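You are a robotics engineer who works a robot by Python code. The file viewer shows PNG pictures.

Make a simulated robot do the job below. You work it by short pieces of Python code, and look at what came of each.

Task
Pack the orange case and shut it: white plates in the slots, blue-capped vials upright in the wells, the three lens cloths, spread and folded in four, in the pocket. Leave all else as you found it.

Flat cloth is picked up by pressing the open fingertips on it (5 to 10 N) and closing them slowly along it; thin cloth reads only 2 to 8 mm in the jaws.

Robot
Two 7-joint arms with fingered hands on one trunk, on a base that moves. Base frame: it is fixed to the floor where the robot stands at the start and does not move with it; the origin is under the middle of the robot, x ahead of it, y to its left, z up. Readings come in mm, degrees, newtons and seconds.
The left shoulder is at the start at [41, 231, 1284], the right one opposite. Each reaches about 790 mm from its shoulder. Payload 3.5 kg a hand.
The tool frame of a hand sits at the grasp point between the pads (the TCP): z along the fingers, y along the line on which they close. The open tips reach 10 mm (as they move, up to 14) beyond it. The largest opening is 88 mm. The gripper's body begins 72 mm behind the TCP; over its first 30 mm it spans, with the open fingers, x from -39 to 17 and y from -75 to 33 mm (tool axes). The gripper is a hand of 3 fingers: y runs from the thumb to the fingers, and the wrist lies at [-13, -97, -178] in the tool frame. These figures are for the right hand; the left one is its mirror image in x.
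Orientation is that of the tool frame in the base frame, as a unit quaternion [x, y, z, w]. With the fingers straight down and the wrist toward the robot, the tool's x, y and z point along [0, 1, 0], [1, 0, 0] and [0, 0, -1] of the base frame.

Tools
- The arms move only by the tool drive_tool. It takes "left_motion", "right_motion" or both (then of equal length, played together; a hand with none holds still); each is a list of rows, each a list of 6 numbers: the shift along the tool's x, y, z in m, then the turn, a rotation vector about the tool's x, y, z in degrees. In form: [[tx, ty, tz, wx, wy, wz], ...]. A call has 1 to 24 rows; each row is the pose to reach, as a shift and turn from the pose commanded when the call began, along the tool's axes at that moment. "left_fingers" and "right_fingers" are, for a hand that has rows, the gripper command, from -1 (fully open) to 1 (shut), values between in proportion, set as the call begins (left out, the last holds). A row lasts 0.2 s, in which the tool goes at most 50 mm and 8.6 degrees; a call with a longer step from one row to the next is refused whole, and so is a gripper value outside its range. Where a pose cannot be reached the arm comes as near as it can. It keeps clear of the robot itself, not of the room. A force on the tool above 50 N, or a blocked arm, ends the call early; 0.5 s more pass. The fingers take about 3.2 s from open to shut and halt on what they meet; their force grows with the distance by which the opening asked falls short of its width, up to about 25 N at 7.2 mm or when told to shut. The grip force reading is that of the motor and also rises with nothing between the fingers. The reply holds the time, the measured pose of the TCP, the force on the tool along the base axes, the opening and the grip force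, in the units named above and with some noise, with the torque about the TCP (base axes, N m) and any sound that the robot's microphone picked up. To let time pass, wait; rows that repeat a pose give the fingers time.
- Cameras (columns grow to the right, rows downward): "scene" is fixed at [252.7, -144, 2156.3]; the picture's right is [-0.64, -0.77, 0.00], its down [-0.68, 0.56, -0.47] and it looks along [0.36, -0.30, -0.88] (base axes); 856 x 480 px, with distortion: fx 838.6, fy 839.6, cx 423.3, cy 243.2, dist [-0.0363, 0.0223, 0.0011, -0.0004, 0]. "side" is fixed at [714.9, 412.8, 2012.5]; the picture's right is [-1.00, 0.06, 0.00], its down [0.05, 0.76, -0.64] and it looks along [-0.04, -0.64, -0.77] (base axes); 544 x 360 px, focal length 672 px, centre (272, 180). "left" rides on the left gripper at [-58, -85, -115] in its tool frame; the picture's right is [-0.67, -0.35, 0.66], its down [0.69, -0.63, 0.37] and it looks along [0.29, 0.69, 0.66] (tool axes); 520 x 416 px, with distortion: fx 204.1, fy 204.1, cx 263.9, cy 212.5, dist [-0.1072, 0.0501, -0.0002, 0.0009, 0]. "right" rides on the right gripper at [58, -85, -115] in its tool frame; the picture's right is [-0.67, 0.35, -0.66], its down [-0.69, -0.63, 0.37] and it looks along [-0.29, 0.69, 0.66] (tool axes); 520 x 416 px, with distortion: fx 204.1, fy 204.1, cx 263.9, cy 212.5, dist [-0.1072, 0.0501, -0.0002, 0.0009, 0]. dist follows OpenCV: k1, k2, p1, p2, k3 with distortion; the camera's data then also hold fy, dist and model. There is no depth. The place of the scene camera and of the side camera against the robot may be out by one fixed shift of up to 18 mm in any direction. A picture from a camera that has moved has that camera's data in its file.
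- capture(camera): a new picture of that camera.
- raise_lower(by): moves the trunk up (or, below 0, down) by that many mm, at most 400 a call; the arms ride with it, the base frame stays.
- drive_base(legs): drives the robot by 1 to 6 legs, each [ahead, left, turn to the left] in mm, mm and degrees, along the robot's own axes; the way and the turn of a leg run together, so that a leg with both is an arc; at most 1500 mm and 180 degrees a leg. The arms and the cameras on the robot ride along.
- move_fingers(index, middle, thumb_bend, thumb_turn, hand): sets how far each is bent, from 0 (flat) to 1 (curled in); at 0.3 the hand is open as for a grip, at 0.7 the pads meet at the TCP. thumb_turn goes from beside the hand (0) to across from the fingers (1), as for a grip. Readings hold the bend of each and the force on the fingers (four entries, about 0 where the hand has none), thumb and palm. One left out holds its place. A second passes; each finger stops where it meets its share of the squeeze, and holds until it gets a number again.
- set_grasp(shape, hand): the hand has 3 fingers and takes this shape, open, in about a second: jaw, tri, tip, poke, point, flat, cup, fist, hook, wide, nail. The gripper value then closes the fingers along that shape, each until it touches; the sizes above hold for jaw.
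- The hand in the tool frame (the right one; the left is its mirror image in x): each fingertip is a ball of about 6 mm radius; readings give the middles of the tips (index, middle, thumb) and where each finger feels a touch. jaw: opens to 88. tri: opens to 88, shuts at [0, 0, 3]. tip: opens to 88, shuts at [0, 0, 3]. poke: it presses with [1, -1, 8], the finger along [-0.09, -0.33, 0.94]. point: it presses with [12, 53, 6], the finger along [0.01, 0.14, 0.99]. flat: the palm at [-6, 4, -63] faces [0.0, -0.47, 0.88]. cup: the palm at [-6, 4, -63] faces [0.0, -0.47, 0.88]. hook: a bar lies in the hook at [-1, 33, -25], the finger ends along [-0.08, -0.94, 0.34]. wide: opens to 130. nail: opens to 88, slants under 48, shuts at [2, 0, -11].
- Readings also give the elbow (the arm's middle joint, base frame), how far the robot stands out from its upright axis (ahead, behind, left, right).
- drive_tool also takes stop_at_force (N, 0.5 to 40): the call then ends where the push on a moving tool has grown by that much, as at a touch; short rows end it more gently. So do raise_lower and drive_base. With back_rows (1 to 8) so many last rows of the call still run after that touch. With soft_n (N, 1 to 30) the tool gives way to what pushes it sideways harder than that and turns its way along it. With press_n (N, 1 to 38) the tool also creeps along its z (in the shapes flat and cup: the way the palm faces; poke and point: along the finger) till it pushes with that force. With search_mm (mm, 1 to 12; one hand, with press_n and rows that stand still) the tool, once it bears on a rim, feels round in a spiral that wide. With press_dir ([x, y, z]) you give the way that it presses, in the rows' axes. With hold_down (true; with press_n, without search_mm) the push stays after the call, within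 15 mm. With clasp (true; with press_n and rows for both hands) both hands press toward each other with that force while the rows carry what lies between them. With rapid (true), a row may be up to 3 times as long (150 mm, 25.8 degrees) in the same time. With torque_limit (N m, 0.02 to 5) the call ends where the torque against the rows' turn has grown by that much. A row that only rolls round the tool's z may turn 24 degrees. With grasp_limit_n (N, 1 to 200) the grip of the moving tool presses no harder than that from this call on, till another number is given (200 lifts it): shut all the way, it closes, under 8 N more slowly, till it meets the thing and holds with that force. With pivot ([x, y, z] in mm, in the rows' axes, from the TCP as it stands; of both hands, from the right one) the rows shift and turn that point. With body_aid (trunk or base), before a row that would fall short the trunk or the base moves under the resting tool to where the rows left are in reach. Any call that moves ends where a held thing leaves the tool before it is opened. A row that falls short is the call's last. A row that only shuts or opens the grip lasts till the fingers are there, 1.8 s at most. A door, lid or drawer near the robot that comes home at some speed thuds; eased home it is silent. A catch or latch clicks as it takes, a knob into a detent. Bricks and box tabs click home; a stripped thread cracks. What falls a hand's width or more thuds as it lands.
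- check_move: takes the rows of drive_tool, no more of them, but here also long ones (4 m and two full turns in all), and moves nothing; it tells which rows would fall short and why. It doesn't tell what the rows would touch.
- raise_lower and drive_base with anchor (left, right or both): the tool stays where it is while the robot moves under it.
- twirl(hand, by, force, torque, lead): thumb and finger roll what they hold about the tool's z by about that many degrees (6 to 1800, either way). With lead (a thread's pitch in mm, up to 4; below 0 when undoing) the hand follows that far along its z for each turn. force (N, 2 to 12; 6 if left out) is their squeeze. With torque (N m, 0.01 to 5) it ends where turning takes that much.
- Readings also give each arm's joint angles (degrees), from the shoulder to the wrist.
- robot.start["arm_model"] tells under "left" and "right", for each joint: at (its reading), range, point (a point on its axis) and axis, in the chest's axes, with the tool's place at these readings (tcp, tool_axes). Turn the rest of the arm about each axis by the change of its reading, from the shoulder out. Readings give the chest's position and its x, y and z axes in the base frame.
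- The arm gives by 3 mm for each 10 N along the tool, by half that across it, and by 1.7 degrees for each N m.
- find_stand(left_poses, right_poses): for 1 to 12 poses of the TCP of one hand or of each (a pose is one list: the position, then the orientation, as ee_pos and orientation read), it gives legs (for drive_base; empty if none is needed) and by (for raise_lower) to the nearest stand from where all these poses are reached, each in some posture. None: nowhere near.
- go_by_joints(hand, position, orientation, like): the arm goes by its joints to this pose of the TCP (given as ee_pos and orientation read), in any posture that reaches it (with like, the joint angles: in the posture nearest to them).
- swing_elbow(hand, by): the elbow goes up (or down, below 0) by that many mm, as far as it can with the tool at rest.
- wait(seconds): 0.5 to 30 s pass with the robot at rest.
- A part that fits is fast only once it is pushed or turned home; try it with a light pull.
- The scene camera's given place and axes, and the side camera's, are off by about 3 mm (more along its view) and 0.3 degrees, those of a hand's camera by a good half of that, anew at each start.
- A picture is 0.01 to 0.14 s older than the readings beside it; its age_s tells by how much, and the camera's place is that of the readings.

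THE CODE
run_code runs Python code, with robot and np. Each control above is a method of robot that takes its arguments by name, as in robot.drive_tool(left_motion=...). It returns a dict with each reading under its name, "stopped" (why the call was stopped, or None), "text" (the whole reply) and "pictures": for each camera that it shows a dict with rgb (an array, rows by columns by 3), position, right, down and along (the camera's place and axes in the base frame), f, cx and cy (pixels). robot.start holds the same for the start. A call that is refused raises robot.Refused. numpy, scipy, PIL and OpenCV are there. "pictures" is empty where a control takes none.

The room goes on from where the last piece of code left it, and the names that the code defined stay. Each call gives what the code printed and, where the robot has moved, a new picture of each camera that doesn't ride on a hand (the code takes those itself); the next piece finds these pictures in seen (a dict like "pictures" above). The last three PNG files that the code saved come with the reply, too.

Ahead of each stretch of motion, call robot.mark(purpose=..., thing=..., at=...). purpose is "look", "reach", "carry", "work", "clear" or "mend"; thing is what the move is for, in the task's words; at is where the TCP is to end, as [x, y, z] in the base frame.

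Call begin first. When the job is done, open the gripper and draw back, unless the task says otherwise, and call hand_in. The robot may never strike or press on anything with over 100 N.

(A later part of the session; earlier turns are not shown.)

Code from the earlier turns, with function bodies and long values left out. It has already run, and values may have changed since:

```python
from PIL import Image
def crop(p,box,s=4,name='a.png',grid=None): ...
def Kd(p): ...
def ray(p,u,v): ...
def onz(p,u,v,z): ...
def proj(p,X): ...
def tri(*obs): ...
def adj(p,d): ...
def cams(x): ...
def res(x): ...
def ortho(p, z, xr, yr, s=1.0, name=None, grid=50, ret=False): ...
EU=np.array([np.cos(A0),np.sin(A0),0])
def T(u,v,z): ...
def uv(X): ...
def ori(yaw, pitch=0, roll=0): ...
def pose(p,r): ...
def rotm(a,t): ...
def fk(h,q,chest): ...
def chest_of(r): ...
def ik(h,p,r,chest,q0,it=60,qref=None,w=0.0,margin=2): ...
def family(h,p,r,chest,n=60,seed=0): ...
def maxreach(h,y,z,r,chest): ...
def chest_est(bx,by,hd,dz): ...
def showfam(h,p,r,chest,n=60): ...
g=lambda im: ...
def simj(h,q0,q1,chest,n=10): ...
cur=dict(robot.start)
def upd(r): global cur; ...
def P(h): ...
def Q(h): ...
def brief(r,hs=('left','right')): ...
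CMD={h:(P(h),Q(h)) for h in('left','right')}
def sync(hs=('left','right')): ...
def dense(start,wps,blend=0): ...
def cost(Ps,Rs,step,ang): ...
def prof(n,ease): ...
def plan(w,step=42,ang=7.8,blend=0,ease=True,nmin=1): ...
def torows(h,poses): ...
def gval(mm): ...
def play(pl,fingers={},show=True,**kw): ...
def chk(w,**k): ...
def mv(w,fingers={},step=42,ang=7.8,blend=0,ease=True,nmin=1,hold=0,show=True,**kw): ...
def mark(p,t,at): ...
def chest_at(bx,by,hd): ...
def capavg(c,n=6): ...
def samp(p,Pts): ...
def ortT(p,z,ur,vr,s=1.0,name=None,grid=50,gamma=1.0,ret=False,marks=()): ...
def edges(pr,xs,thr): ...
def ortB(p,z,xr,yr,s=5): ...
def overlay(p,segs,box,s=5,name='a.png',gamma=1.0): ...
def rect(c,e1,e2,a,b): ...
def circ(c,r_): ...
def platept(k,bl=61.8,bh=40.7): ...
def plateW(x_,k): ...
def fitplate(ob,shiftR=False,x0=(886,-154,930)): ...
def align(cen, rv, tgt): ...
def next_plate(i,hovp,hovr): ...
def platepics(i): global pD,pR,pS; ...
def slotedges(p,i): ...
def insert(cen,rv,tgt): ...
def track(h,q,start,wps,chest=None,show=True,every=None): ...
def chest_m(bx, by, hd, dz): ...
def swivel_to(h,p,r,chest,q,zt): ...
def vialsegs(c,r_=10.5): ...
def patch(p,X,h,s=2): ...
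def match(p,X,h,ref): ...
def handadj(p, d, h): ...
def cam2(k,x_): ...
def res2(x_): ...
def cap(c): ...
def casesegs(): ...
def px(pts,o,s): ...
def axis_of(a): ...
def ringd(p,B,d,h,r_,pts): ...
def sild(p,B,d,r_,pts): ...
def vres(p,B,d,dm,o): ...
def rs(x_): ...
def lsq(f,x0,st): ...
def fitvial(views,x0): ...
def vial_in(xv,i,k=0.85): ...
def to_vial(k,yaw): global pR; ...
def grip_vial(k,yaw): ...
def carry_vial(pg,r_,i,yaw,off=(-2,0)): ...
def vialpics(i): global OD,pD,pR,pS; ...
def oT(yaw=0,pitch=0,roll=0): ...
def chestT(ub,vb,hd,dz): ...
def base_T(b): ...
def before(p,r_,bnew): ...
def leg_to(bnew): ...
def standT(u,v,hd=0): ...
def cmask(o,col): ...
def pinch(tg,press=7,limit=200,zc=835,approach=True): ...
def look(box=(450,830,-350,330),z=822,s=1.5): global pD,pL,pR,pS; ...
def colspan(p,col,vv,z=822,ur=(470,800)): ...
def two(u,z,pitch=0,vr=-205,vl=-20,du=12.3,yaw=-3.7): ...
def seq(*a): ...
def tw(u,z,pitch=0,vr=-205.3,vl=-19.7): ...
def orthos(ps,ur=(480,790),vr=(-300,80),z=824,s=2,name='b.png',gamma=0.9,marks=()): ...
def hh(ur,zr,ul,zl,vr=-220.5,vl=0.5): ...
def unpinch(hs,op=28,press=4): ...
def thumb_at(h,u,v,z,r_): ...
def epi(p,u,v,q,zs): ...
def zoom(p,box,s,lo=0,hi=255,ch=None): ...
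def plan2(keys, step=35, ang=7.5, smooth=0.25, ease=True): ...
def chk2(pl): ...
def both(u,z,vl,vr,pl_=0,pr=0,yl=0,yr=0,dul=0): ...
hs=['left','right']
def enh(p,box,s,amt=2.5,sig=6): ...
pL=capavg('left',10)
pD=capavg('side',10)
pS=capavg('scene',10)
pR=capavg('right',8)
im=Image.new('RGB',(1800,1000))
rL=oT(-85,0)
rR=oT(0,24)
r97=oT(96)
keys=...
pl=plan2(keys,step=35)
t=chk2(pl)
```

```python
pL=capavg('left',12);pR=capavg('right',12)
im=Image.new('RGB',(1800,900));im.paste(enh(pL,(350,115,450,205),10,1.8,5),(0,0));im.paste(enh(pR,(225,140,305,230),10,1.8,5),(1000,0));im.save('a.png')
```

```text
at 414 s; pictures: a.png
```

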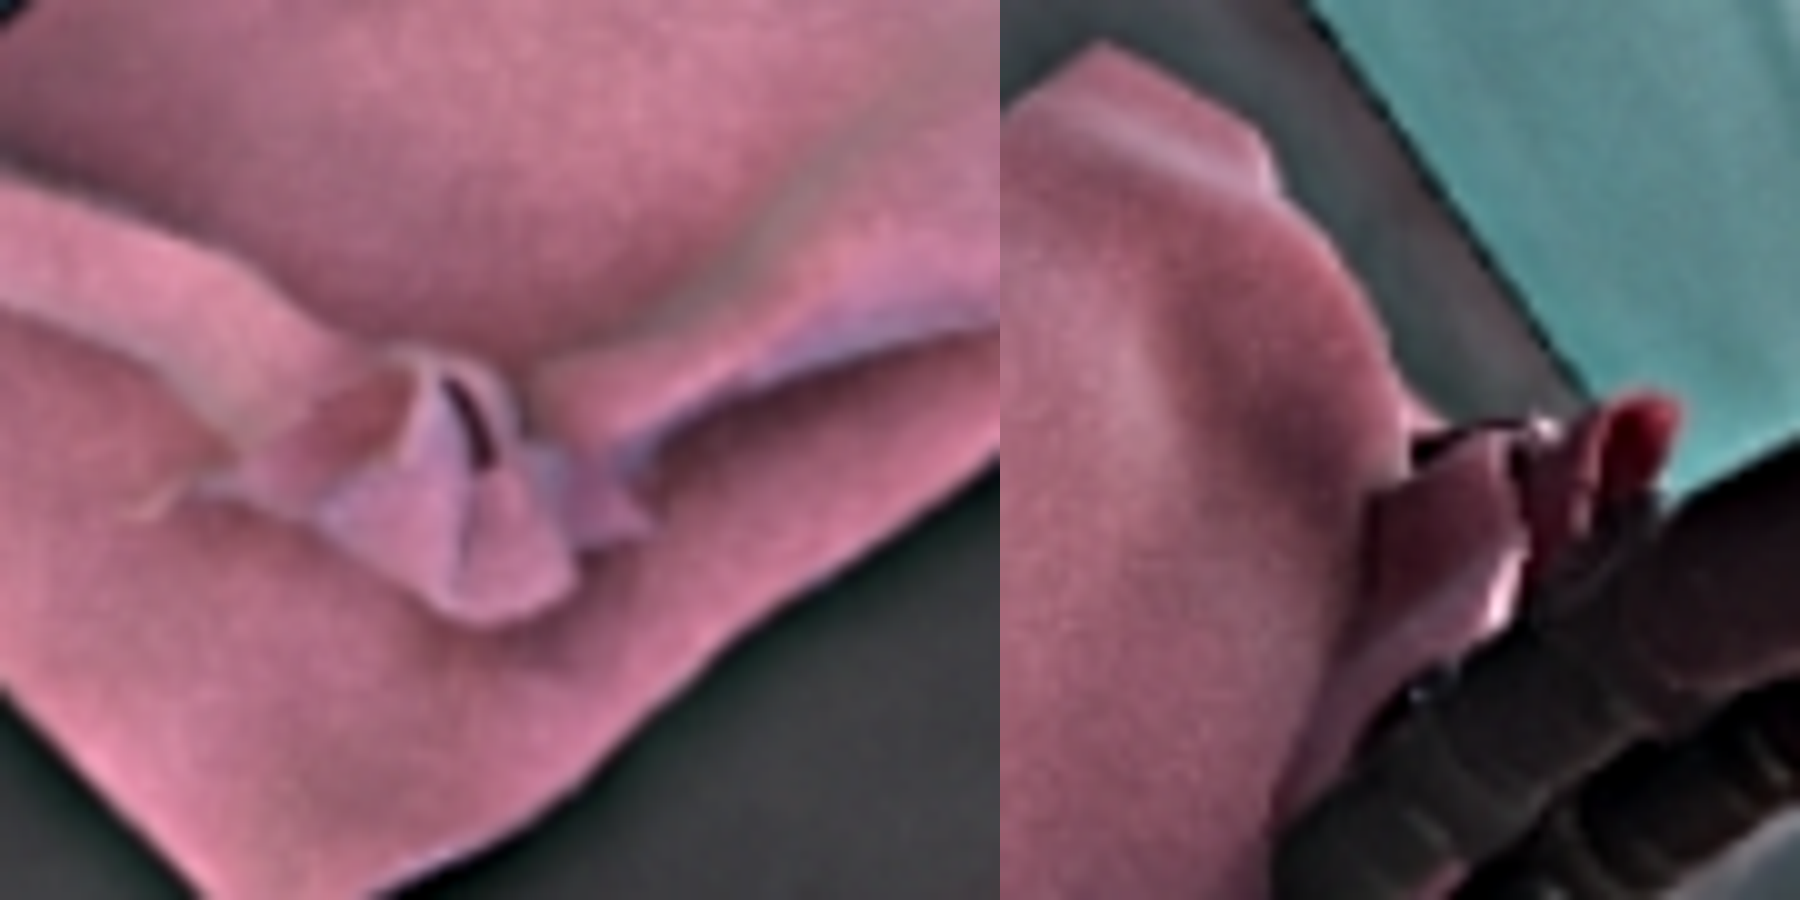

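```python
for pt in [(398,177),(407,173),(382,166),(393,151),(415,167),(367,163)]:
    print(pt)
    for l in epi(pL,*pt,[pR],(855,848,841,834,827)): print('  ',l)
crop({'rgb':g(pR['rgb'])},(250,160,305,215),16,'a.png',5)
```

```text
(398, 177)
   (855, [631.0, 19.0], [[296.5, 176.6]])
   (848, [630.0, 15.0], [[290.5, 180.2]])
   (841, [629.0, 11.0], [[284.6, 183.9]])
   (834, [628.0, 7.0], [[278.7, 187.5]])
   (827, [627.0, 2.0], [[272.8, 191.1]])
(407, 173)
   (855, [624.0, 20.0], [[293.5, 172.0]])
   (848, [623.0, 16.0], [[287.3, 175.5]])
   (841, [622.0, 12.0], [[281.3, 179.0]])
   (834, [621.0, 8.0], [[275.2, 182.4]])
   (827, [619.0, 3.0], [[269.2, 185.8]])
(382, 166)
   (855, [635.0, 3.0], [[294.3, 185.7]])
   (848, [634.0, -2.0], [[287.9, 189.9]])
   (841, [633.0, -7.0], [[281.5, 194.1]])
   (834, [632.0, -12.0], [[275.2, 198.3]])
   (827, [632.0, -17.0], [[268.9, 202.5]])
(393, 151)
   (855, [622.0, -4.0], [[285.1, 179.2]])
   (848, [620.0, -10.0], [[278.0, 183.3]])
   (841, [619.0, -15.0], [[271.0, 187.4]])
   (834, [617.0, -20.0], [[263.9, 191.5]])
   (827, [616.0, -26.0], [[256.9, 195.7]])
(415, 167)
   (855, [618.0, 19.0], [[289.8, 168.0]])
   (848, [616.0, 15.0], [[283.5, 171.4]])
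   (841, [615.0, 11.0], [[277.2, 174.7]])
   (834, [613.0, 6.0], [[271.0, 178.0]])
   (827, [612.0, 2.0], [[264.8, 181.3]])
(367, 163)
   (855, [643.0, -8.0], [[295.5, 195.8]])
   (848, [642.0, -14.0], [[289.0, 200.6]])
   (841, [642.0, -20.0], [[282.4, 205.4]])
   (834, [641.0, -25.0], [[275.9, 210.2]])
   (827, [641.0, -30.0], [[269.4, 215.0]])
at 414 s; pictures: a.png
```

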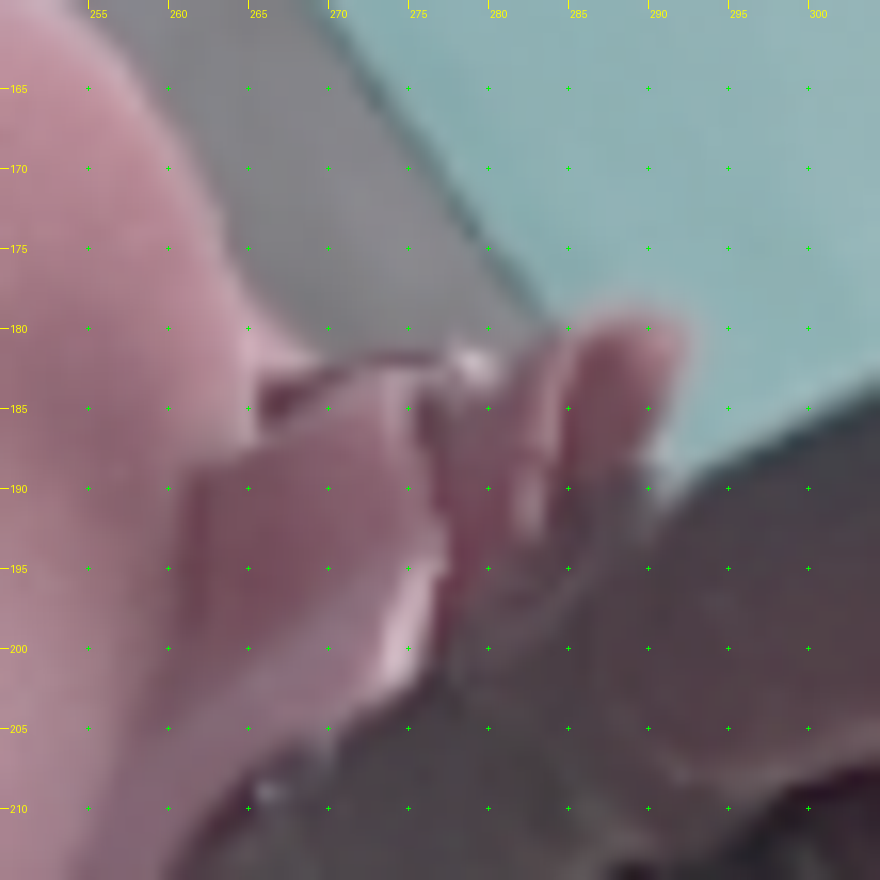

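```python
rk=oT(-92,43);tk=T(629,10,845);zk=rk.apply([0,0,1]);pin=T(578,-38,837)
def elbmin(h,wps):
    import io,contextlib
    f=io.StringIO()
    with contextlib.redirect_stdout(f): track(h,cur[h+'_joint angles'],CMD[h],wps)
    return float(f.getvalue().split()[-1])
mark('mend','pink lens cloth',tk)
keys=[{'left':(tk-60*zk+[0,0,5],rk),'right':(T(585,-45,868),r97)},{'left':(tk-22*zk,rk),'right':(T(578,-38,850),r97)},{'left':(tk,rk),'right':(pin,r97)}]
for h in hs: track(h,cur[h+'_joint angles'],CMD[h],[k[h] for k in keys])
pl=plan2(keys,step=25,smooth=0.1);t=chk2(pl);print(t)
```

```text
[630.  51. 894.] q [ 42.  34. -35.  84. 140. -67. -59.] err 0.0 el [407. 396. 955.] wr [650. 242. 958.]
[630.  25. 861.] q [ 42.  28. -36.  78. 137. -66. -64.] err 0.0 el [407. 371. 941.] wr [649. 217. 925.]
[629.  10. 845.] q [ 42.  25. -37.  75. 136. -66. -66.] err 0.0 el [408. 356. 935.] wr [648. 202. 909.]
min elbow v 340.9
[585. -45. 868.] q [ 57.  49. -54. 104. 111. -75. -19.] err 0.1 el [ 444. -376. 1041.] wr [ 608. -140. 1046.]
[578. -38. 850.] q [ 55.  47. -55. 104. 108. -73. -19.] err 0.0 el [ 441. -372. 1029.] wr [ 601. -133. 1028.]
[578. -38. 837.] q [ 54.  46. -55. 103. 107. -73. -21.] err 0.0 el [ 438. -369. 1022.] wr [ 601. -133. 1015.]
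min elbow v -384.7
every row is in reach sep [177, 165, 152, 140, 128, 116, 103, 87, 76, 70]
at 414 s; pictures: scene, side
```

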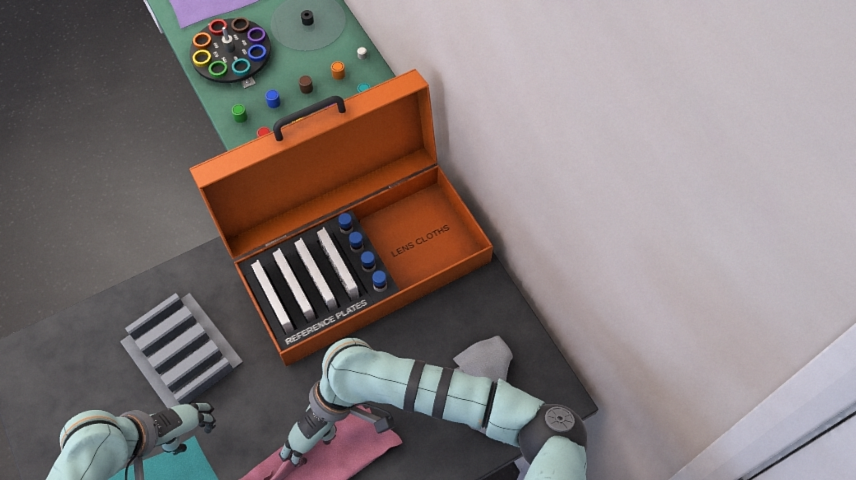

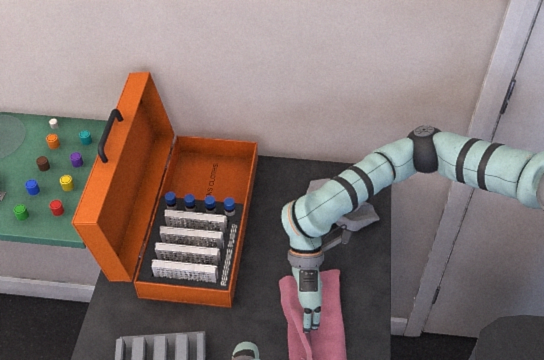

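```python
rk=oT(-92,40);zk=rk.apply([0,0,1])
keys=[{'left':(tk-60*zk+[0,0,5],rk),'right':(T(585,-45,868),r97)},{'left':(tk-22*zk,rk),'right':(T(578,-38,850),r97)},{'left':(tk,rk),'right':(pin,r97)}]
pl=plan2(keys,step=25,smooth=0.1);t=chk2(pl);print(t)
if 'every row' in t:
    r=play(pl,{'left':gval(24)})
    pL=capavg('left',5);pR=capavg('right',5)
    im=Image.new('RGB',(1600,750));im.paste(zoom({'rgb':g(pL['rgb'])},(210,180,350,311),5.7),(0,0));im.paste(zoom({'rgb':g(pR['rgb'])},(190,150,350,300),5),(800,0));im.save('a.png')
```

```text
every row is in reach sep [176, 164, 151, 139, 126, 114, 100, 85, 75, 70]
t=416.9 stopped=None
 left [621.7, -99.8, 841.9] uv=[629.6   9.7 841.9] yaw,roll,pitch=[-102.1    0.1   40. ] F=[2.3, 0.7, -1.7] gap=22.4 gf=0.1 ff=[0.0, 0.1, 0.0, 0.1, 0.0, 0.0]
    q=[43.1, 26.9, -39.1, 76.8, 133.9, -63.9, -63.9] elbow_uv=[410. 361. 942.]
 right [562.5, -137.8, 837.4] uv=[577.9 -38.  837.4] yaw,roll,pitch=[86.1  0.   0.2] F=[0.4, 1.2, -1.4] gap=32.0 gf=0.0 ff=[0.1, 0.0, 0.1, 0.0, 0.1, 0.0]
    q=[54.1, 46.1, -54.8, 103.1, 107.1, -72.7, -20.6] elbow_uv=[ 436. -371. 1023.]
  * left joints allow a turn about the tool's z of: [190.0, -40.0]
  * right joints allow a turn about the tool's z of: [140.0, -220.0]
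at 417 s; pictures: scene, side, a.png
```

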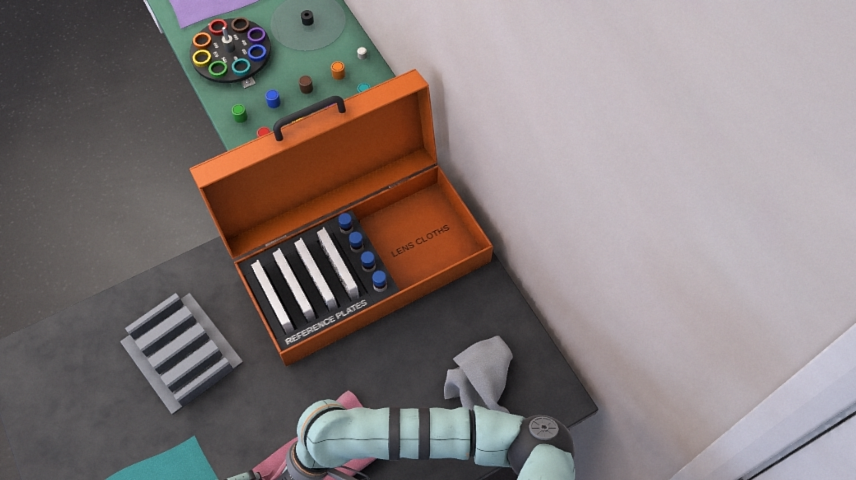

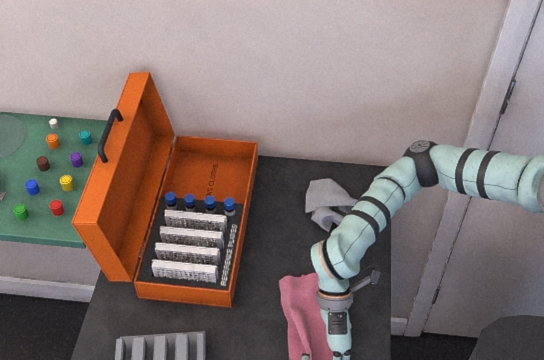

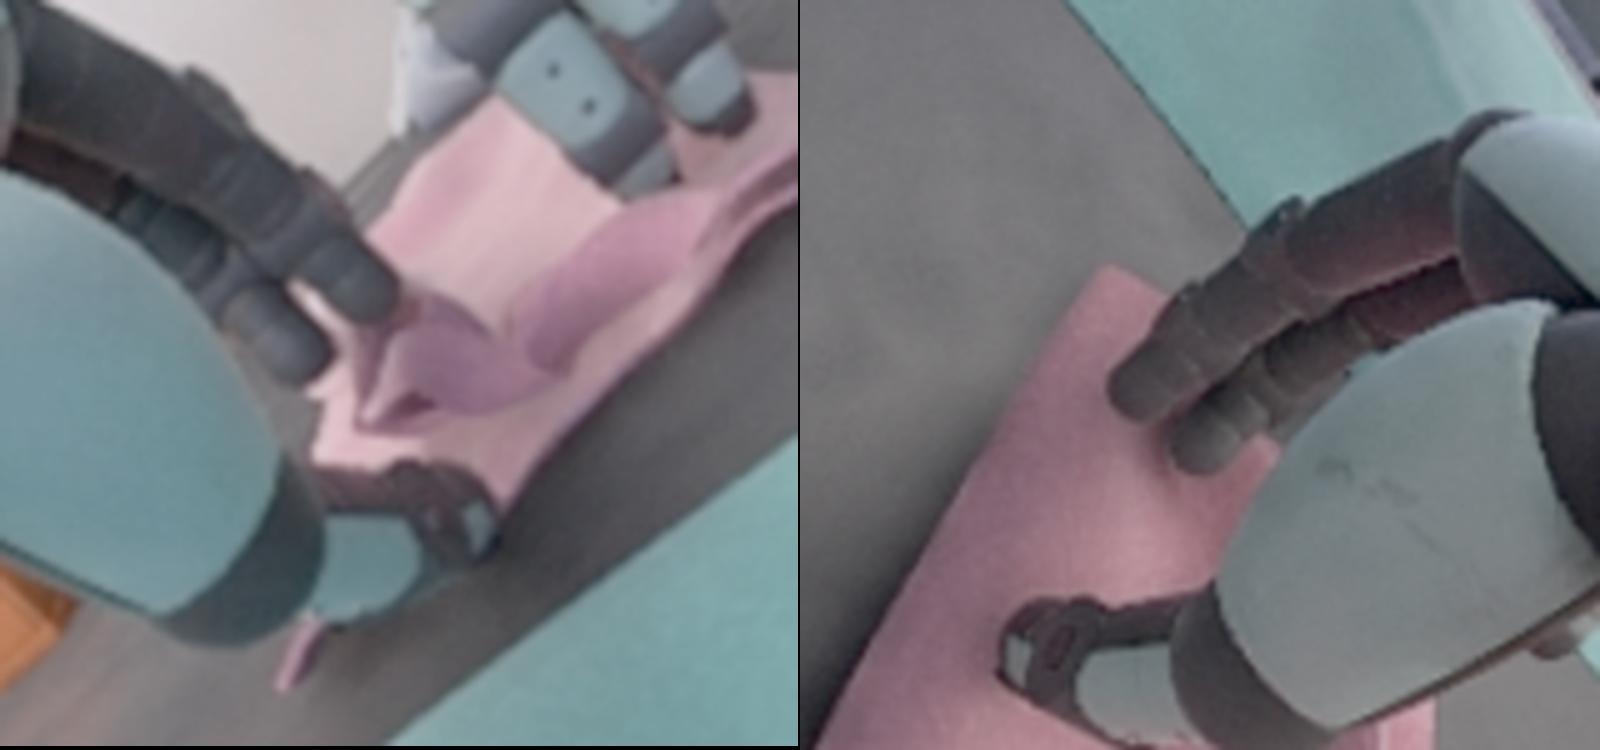

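```python
look()
```

```text
at 417 s; pictures: a.png
```

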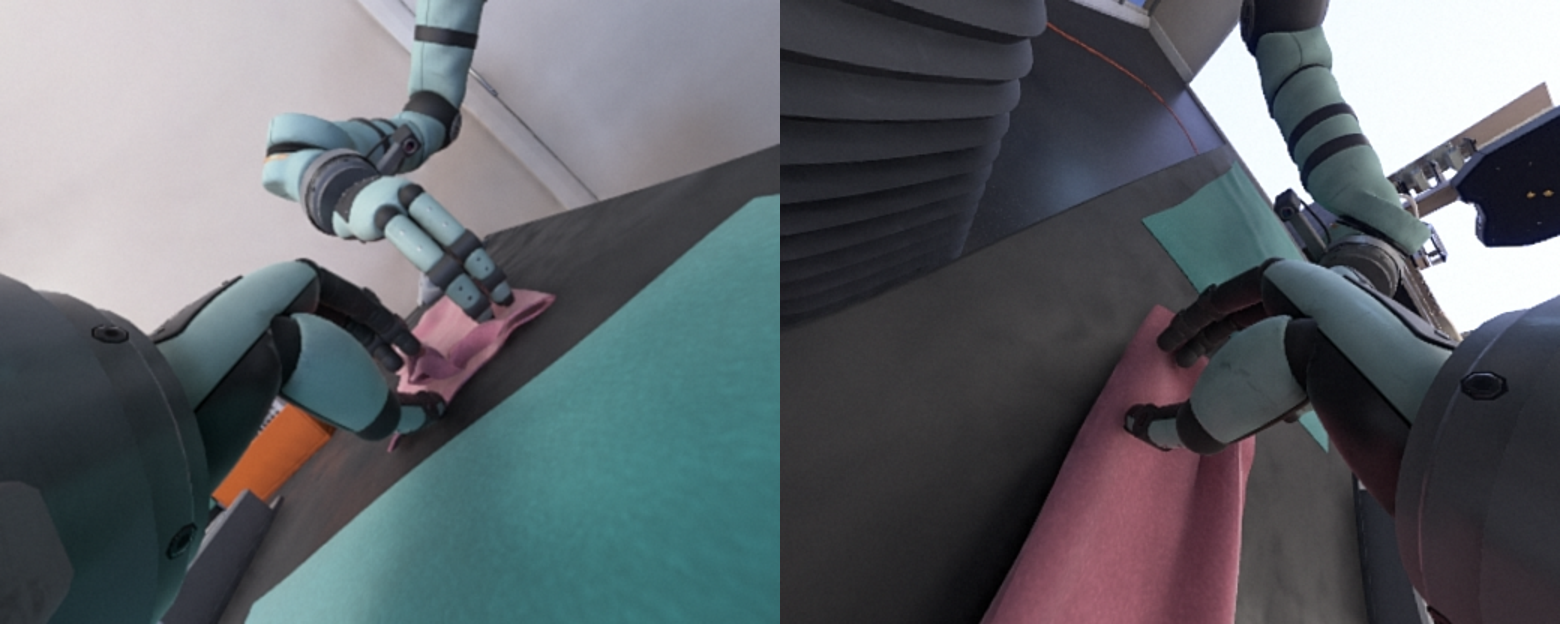

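```python
Image.fromarray(pS['rgb']).resize((1712,960),Image.BICUBIC).save('b.png')
Image.fromarray(pD['rgb']).resize((1632,1080),Image.BICUBIC).save('c.png')
enh(pL,(230,170,400,320),7,1.5).save('a.png')
brief(cur)
```

```text
t=416.9 stopped=None
 left [621.7, -99.8, 841.9] uv=[629.6   9.7 841.9] yaw,roll,pitch=[-102.1    0.1   40. ] F=[2.3, 0.7, -1.7] gap=22.4 gf=0.1 ff=[0.0, 0.1, 0.0, 0.1, 0.0, 0.0]
    q=[43.1, 26.9, -39.1, 76.8, 133.9, -63.9, -63.9] elbow_uv=[410. 361. 942.]
 right [562.5, -137.8, 837.4] uv=[577.9 -38.  837.4] yaw,roll,pitch=[86.1  0.   0.2] F=[0.4, 1.2, -1.4] gap=32.0 gf=0.0 ff=[0.1, 0.0, 0.1, 0.0, 0.1, 0.0]
    q=[54.1, 46.1, -54.8, 103.1, 107.1, -72.7, -20.6] elbow_uv=[ 436. -371. 1023.]
  * left joints allow a turn about the tool's z of: [190.0, -40.0]
  * left_mean force: [3.56, 1.09, 6.27]
  * right_mean force: [-0.04, 2.69, -2.03]
  * right joints allow a turn about the tool's z of: [140.0, -220.0]
  * right_touch: [[4.5, 9.1, 4.1], [-7.3, 8.7, 3.3], [0.0, -10.9, 3.3]]
  * stopped in row 12 (right hand): the force on the tool changed by as much as was asked; the commanded pose now lies on the row's line, as far along as the tool got
  * stopped in row 11 (right hand): the force on the tool changed by as much as was asked; the commanded pose now lies on the row's line, as far along as the tool got
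  * left_touch: [None, None, [-4.7, -20.3, 10.3]]
  * right_still pressing with: 7
  * stopped in row 4 (left hand): the held thing left the tool; the commanded pose is now the measured one
at 417 s; pictures: b.png, c.png, a.png
```

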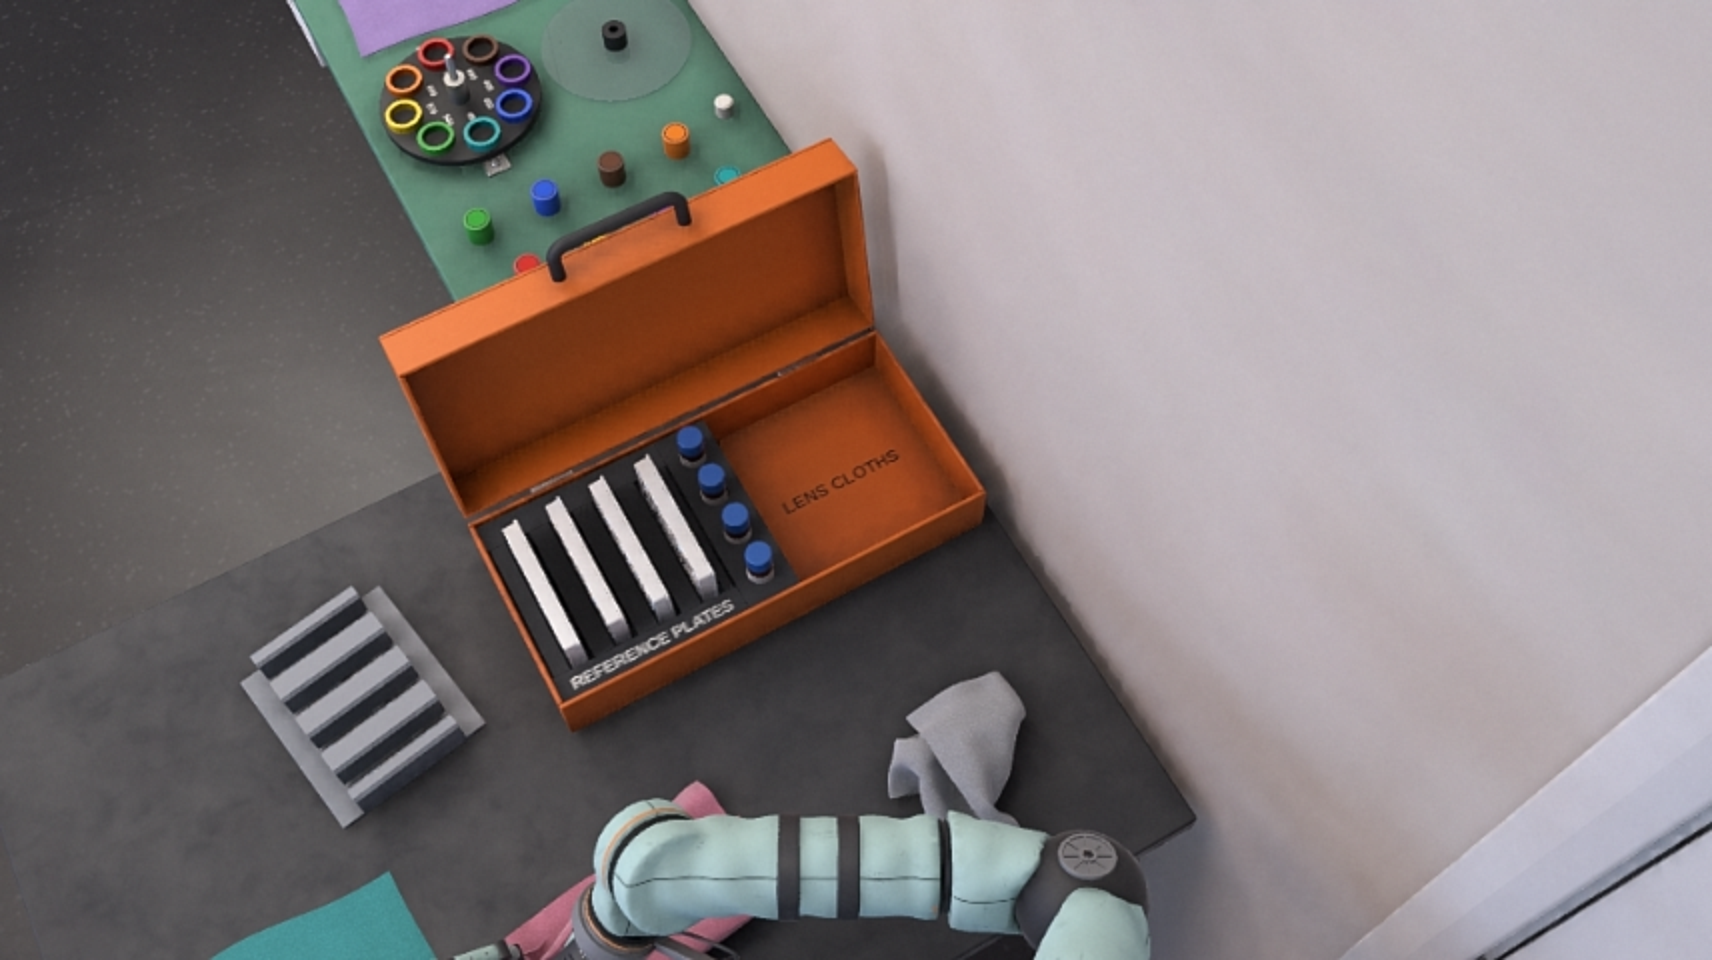

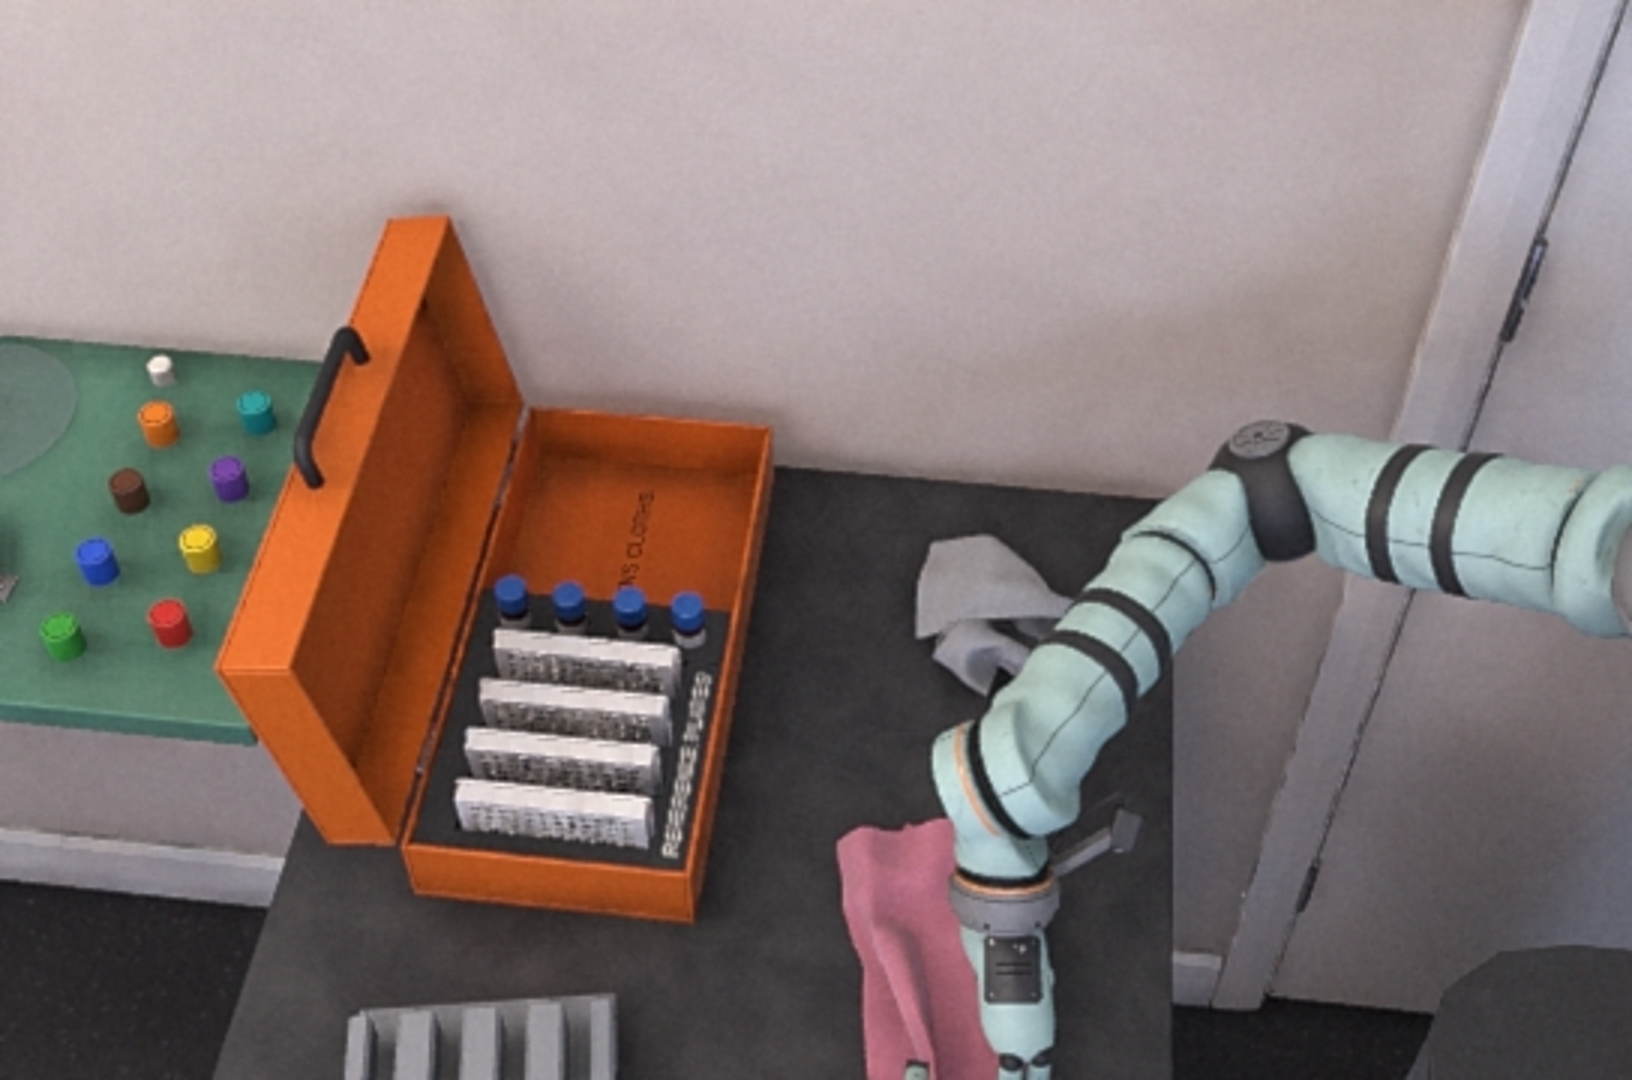

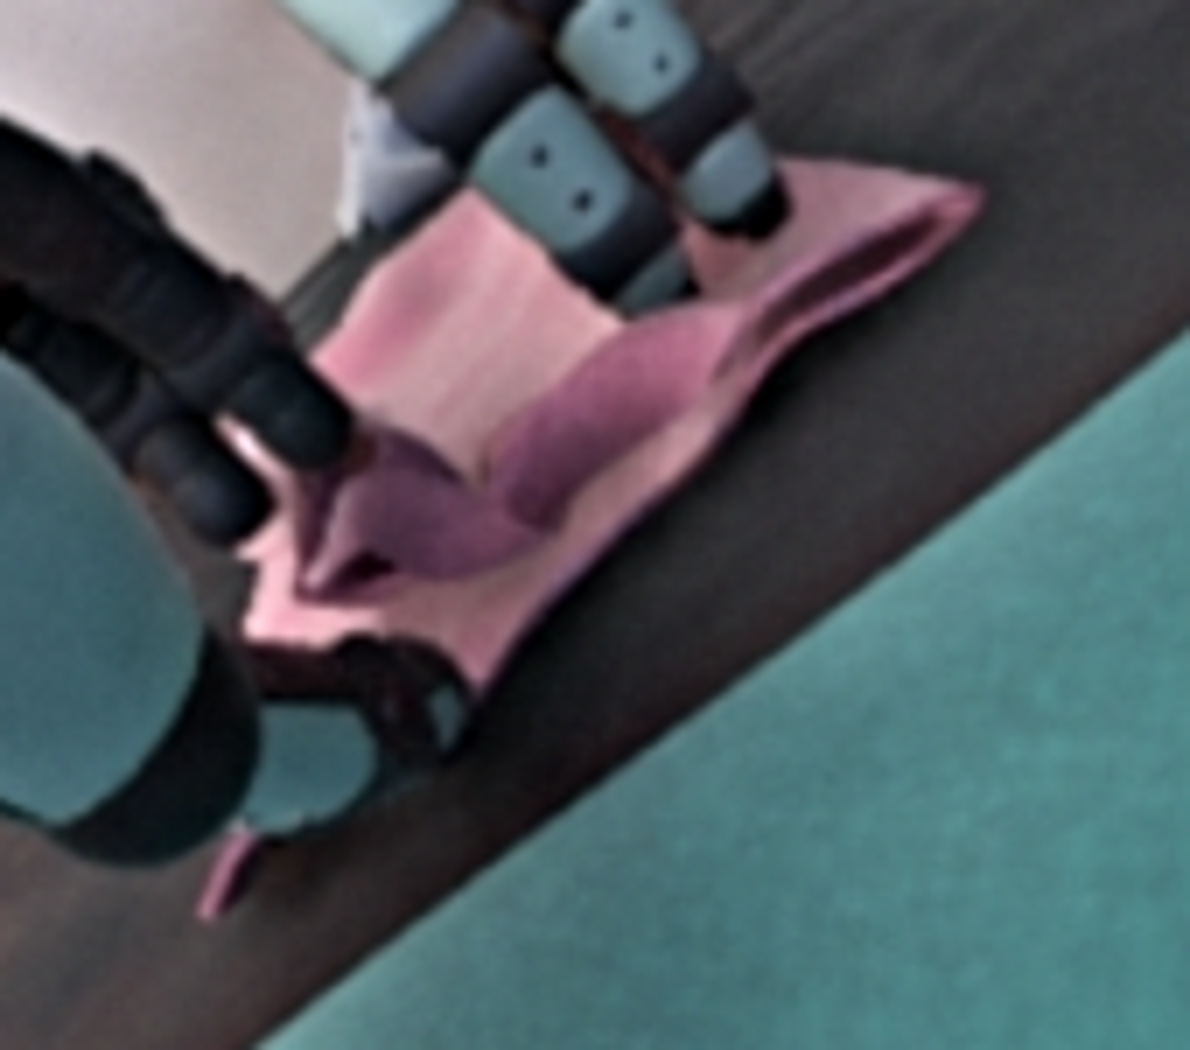

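```python
mark('mend','pink lens cloth',T(578,-38,831))
r=play({'right':[CMD['right']]*4},press_n=8,hold_down=True)
mark('mend','pink lens cloth',P('left'))
r=play({'left':[CMD['left']]*5},{'left':1.0},grasp_limit_n=12)
print(r['left_fingertips'])
look()
enh(pL,(230,170,400,320),7,1.5).save('b.png')
```

```text
t=418.0 stopped=None
 right [562.4, -137.4, 830.9] uv=[577.7 -37.7 830.9] yaw,roll,pitch=[86.1  0.   0.5] F=[0.1, 0.8, 8.8] gap=33.2 gf=0.1 ff=[0.0, 0.1, 0.1, 0.0, 0.1, 0.0]
    q=[53.4, 45.6, -54.9, 102.3, 106.6, -72.2, -21.8] elbow_uv=[ 434. -369. 1018.]
  * left_mean force: [2.36, 0.74, -1.85]
  * right_mean force: [0.32, 1.64, 3.78]
  * right_still pressing with: 8
  * right joints allow a turn about the tool's z of: [140.0, -220.0]
t=420.6 stopped=None
 left [621.4, -99.6, 842.2] uv=[629.3   9.8 842.2] yaw,roll,pitch=[-102.1    0.1   40. ] F=[2.4, 0.7, -2.2] gap=0.0 gf=12.0 ff=[0.0, 0.1, 0.0, 0.0, 0.0, 0.0]
    q=[43.2, 26.8, -39.1, 76.6, 134.0, -64.0, -63.9] elbow_uv=[411. 360. 942.]
  * left_mean force: [2.48, 0.62, -2.14]
  * right_mean force: [-0.37, 0.82, 8.01]
  * right_still pressing with: 8
  * left joints allow a turn about the tool's z of: [190.0, -40.0]
[[-4.6, 0.7, 2.8], [8.3, -0.9, 3.8], [1.4, -2.4, 2.6]]
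at 421 s; pictures: scene, side, a.png, b.png
```

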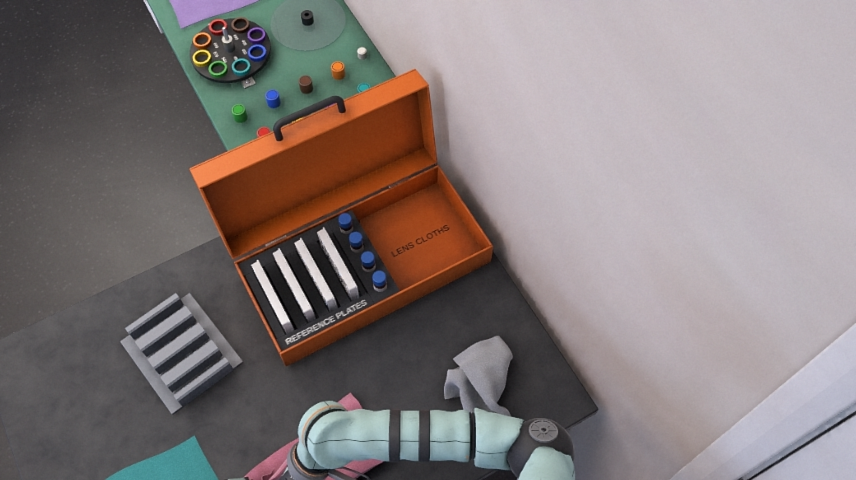

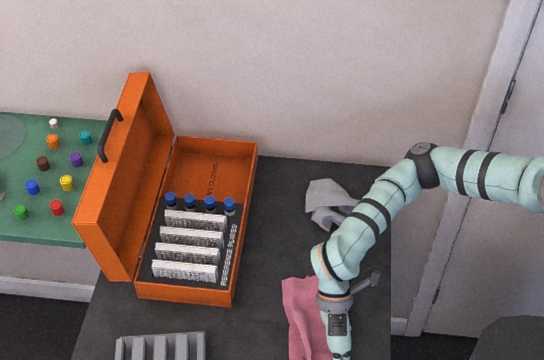

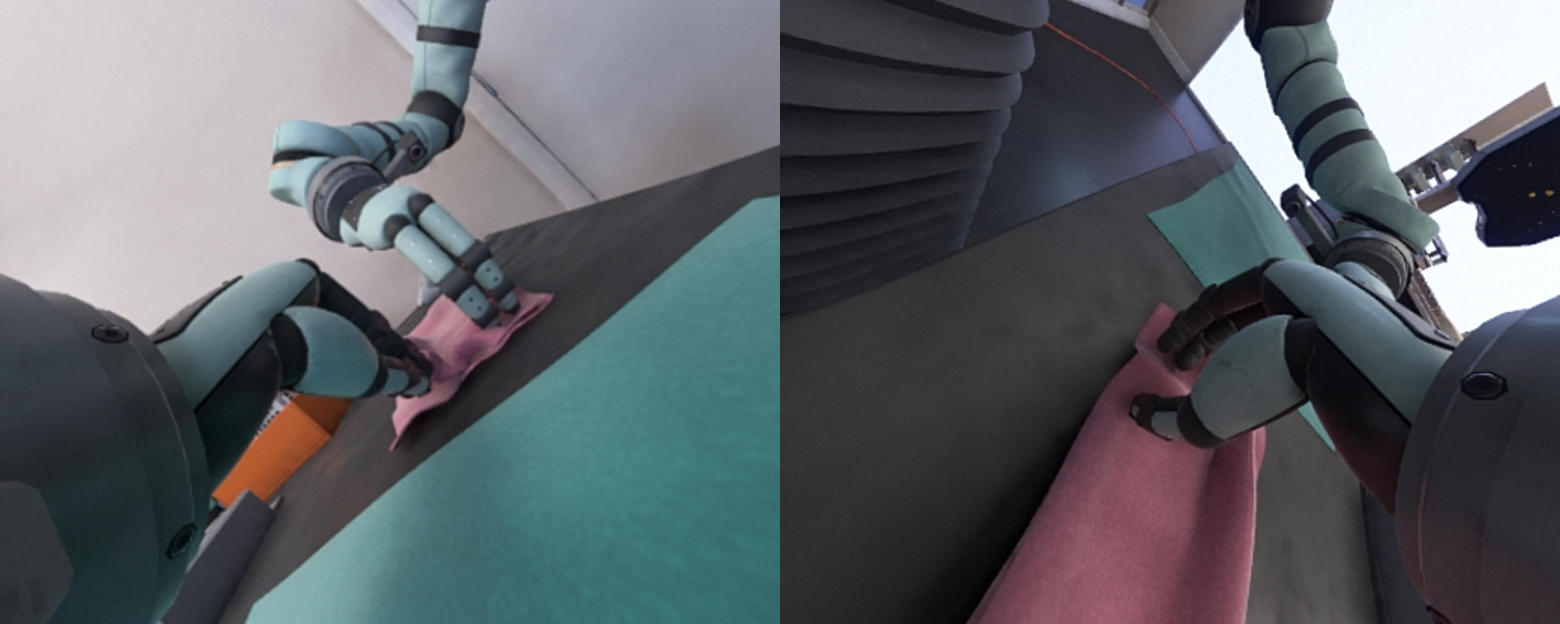

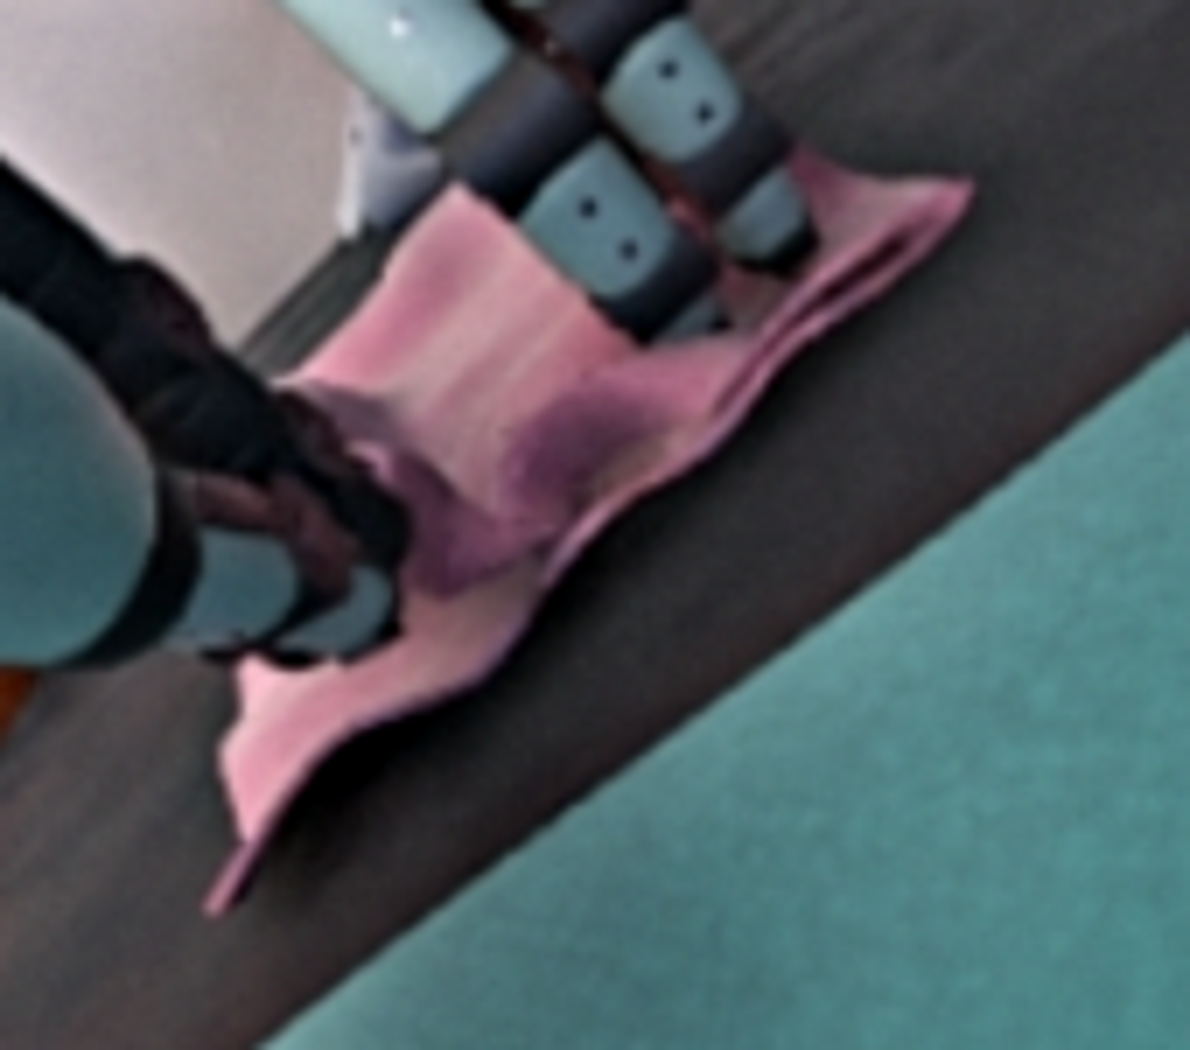

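```python
mark('mend','pink lens cloth',T(662,28,845))
r=mv({'left':[(T(645,18,848),rk),(T(662,28,845),rk)]},step=12,blend=6)
look()
enh(pL,(230,150,420,320),6,1.5).save('b.png')
```

```text
t=422.2 stopped=None
 left [657.0, -87.5, 842.4] uv=[662.2  27.9 842.4] yaw,roll,pitch=[-102.1    0.1   40. ] F=[1.1, -1.7, 0.3] gap=0.0 gf=3.2 ff=[0.0, 0.0, 0.0, 0.0, 0.0, 0.0]
    q=[47.1, 25.5, -36.7, 66.6, 139.1, -71.0, -66.3] elbow_uv=[427. 349. 954.]
  * right_still pressing with: 8
  * left joints allow a turn about the tool's z of: [180.0, -40.0]
at 422 s; pictures: scene, side, a.png, b.png
```

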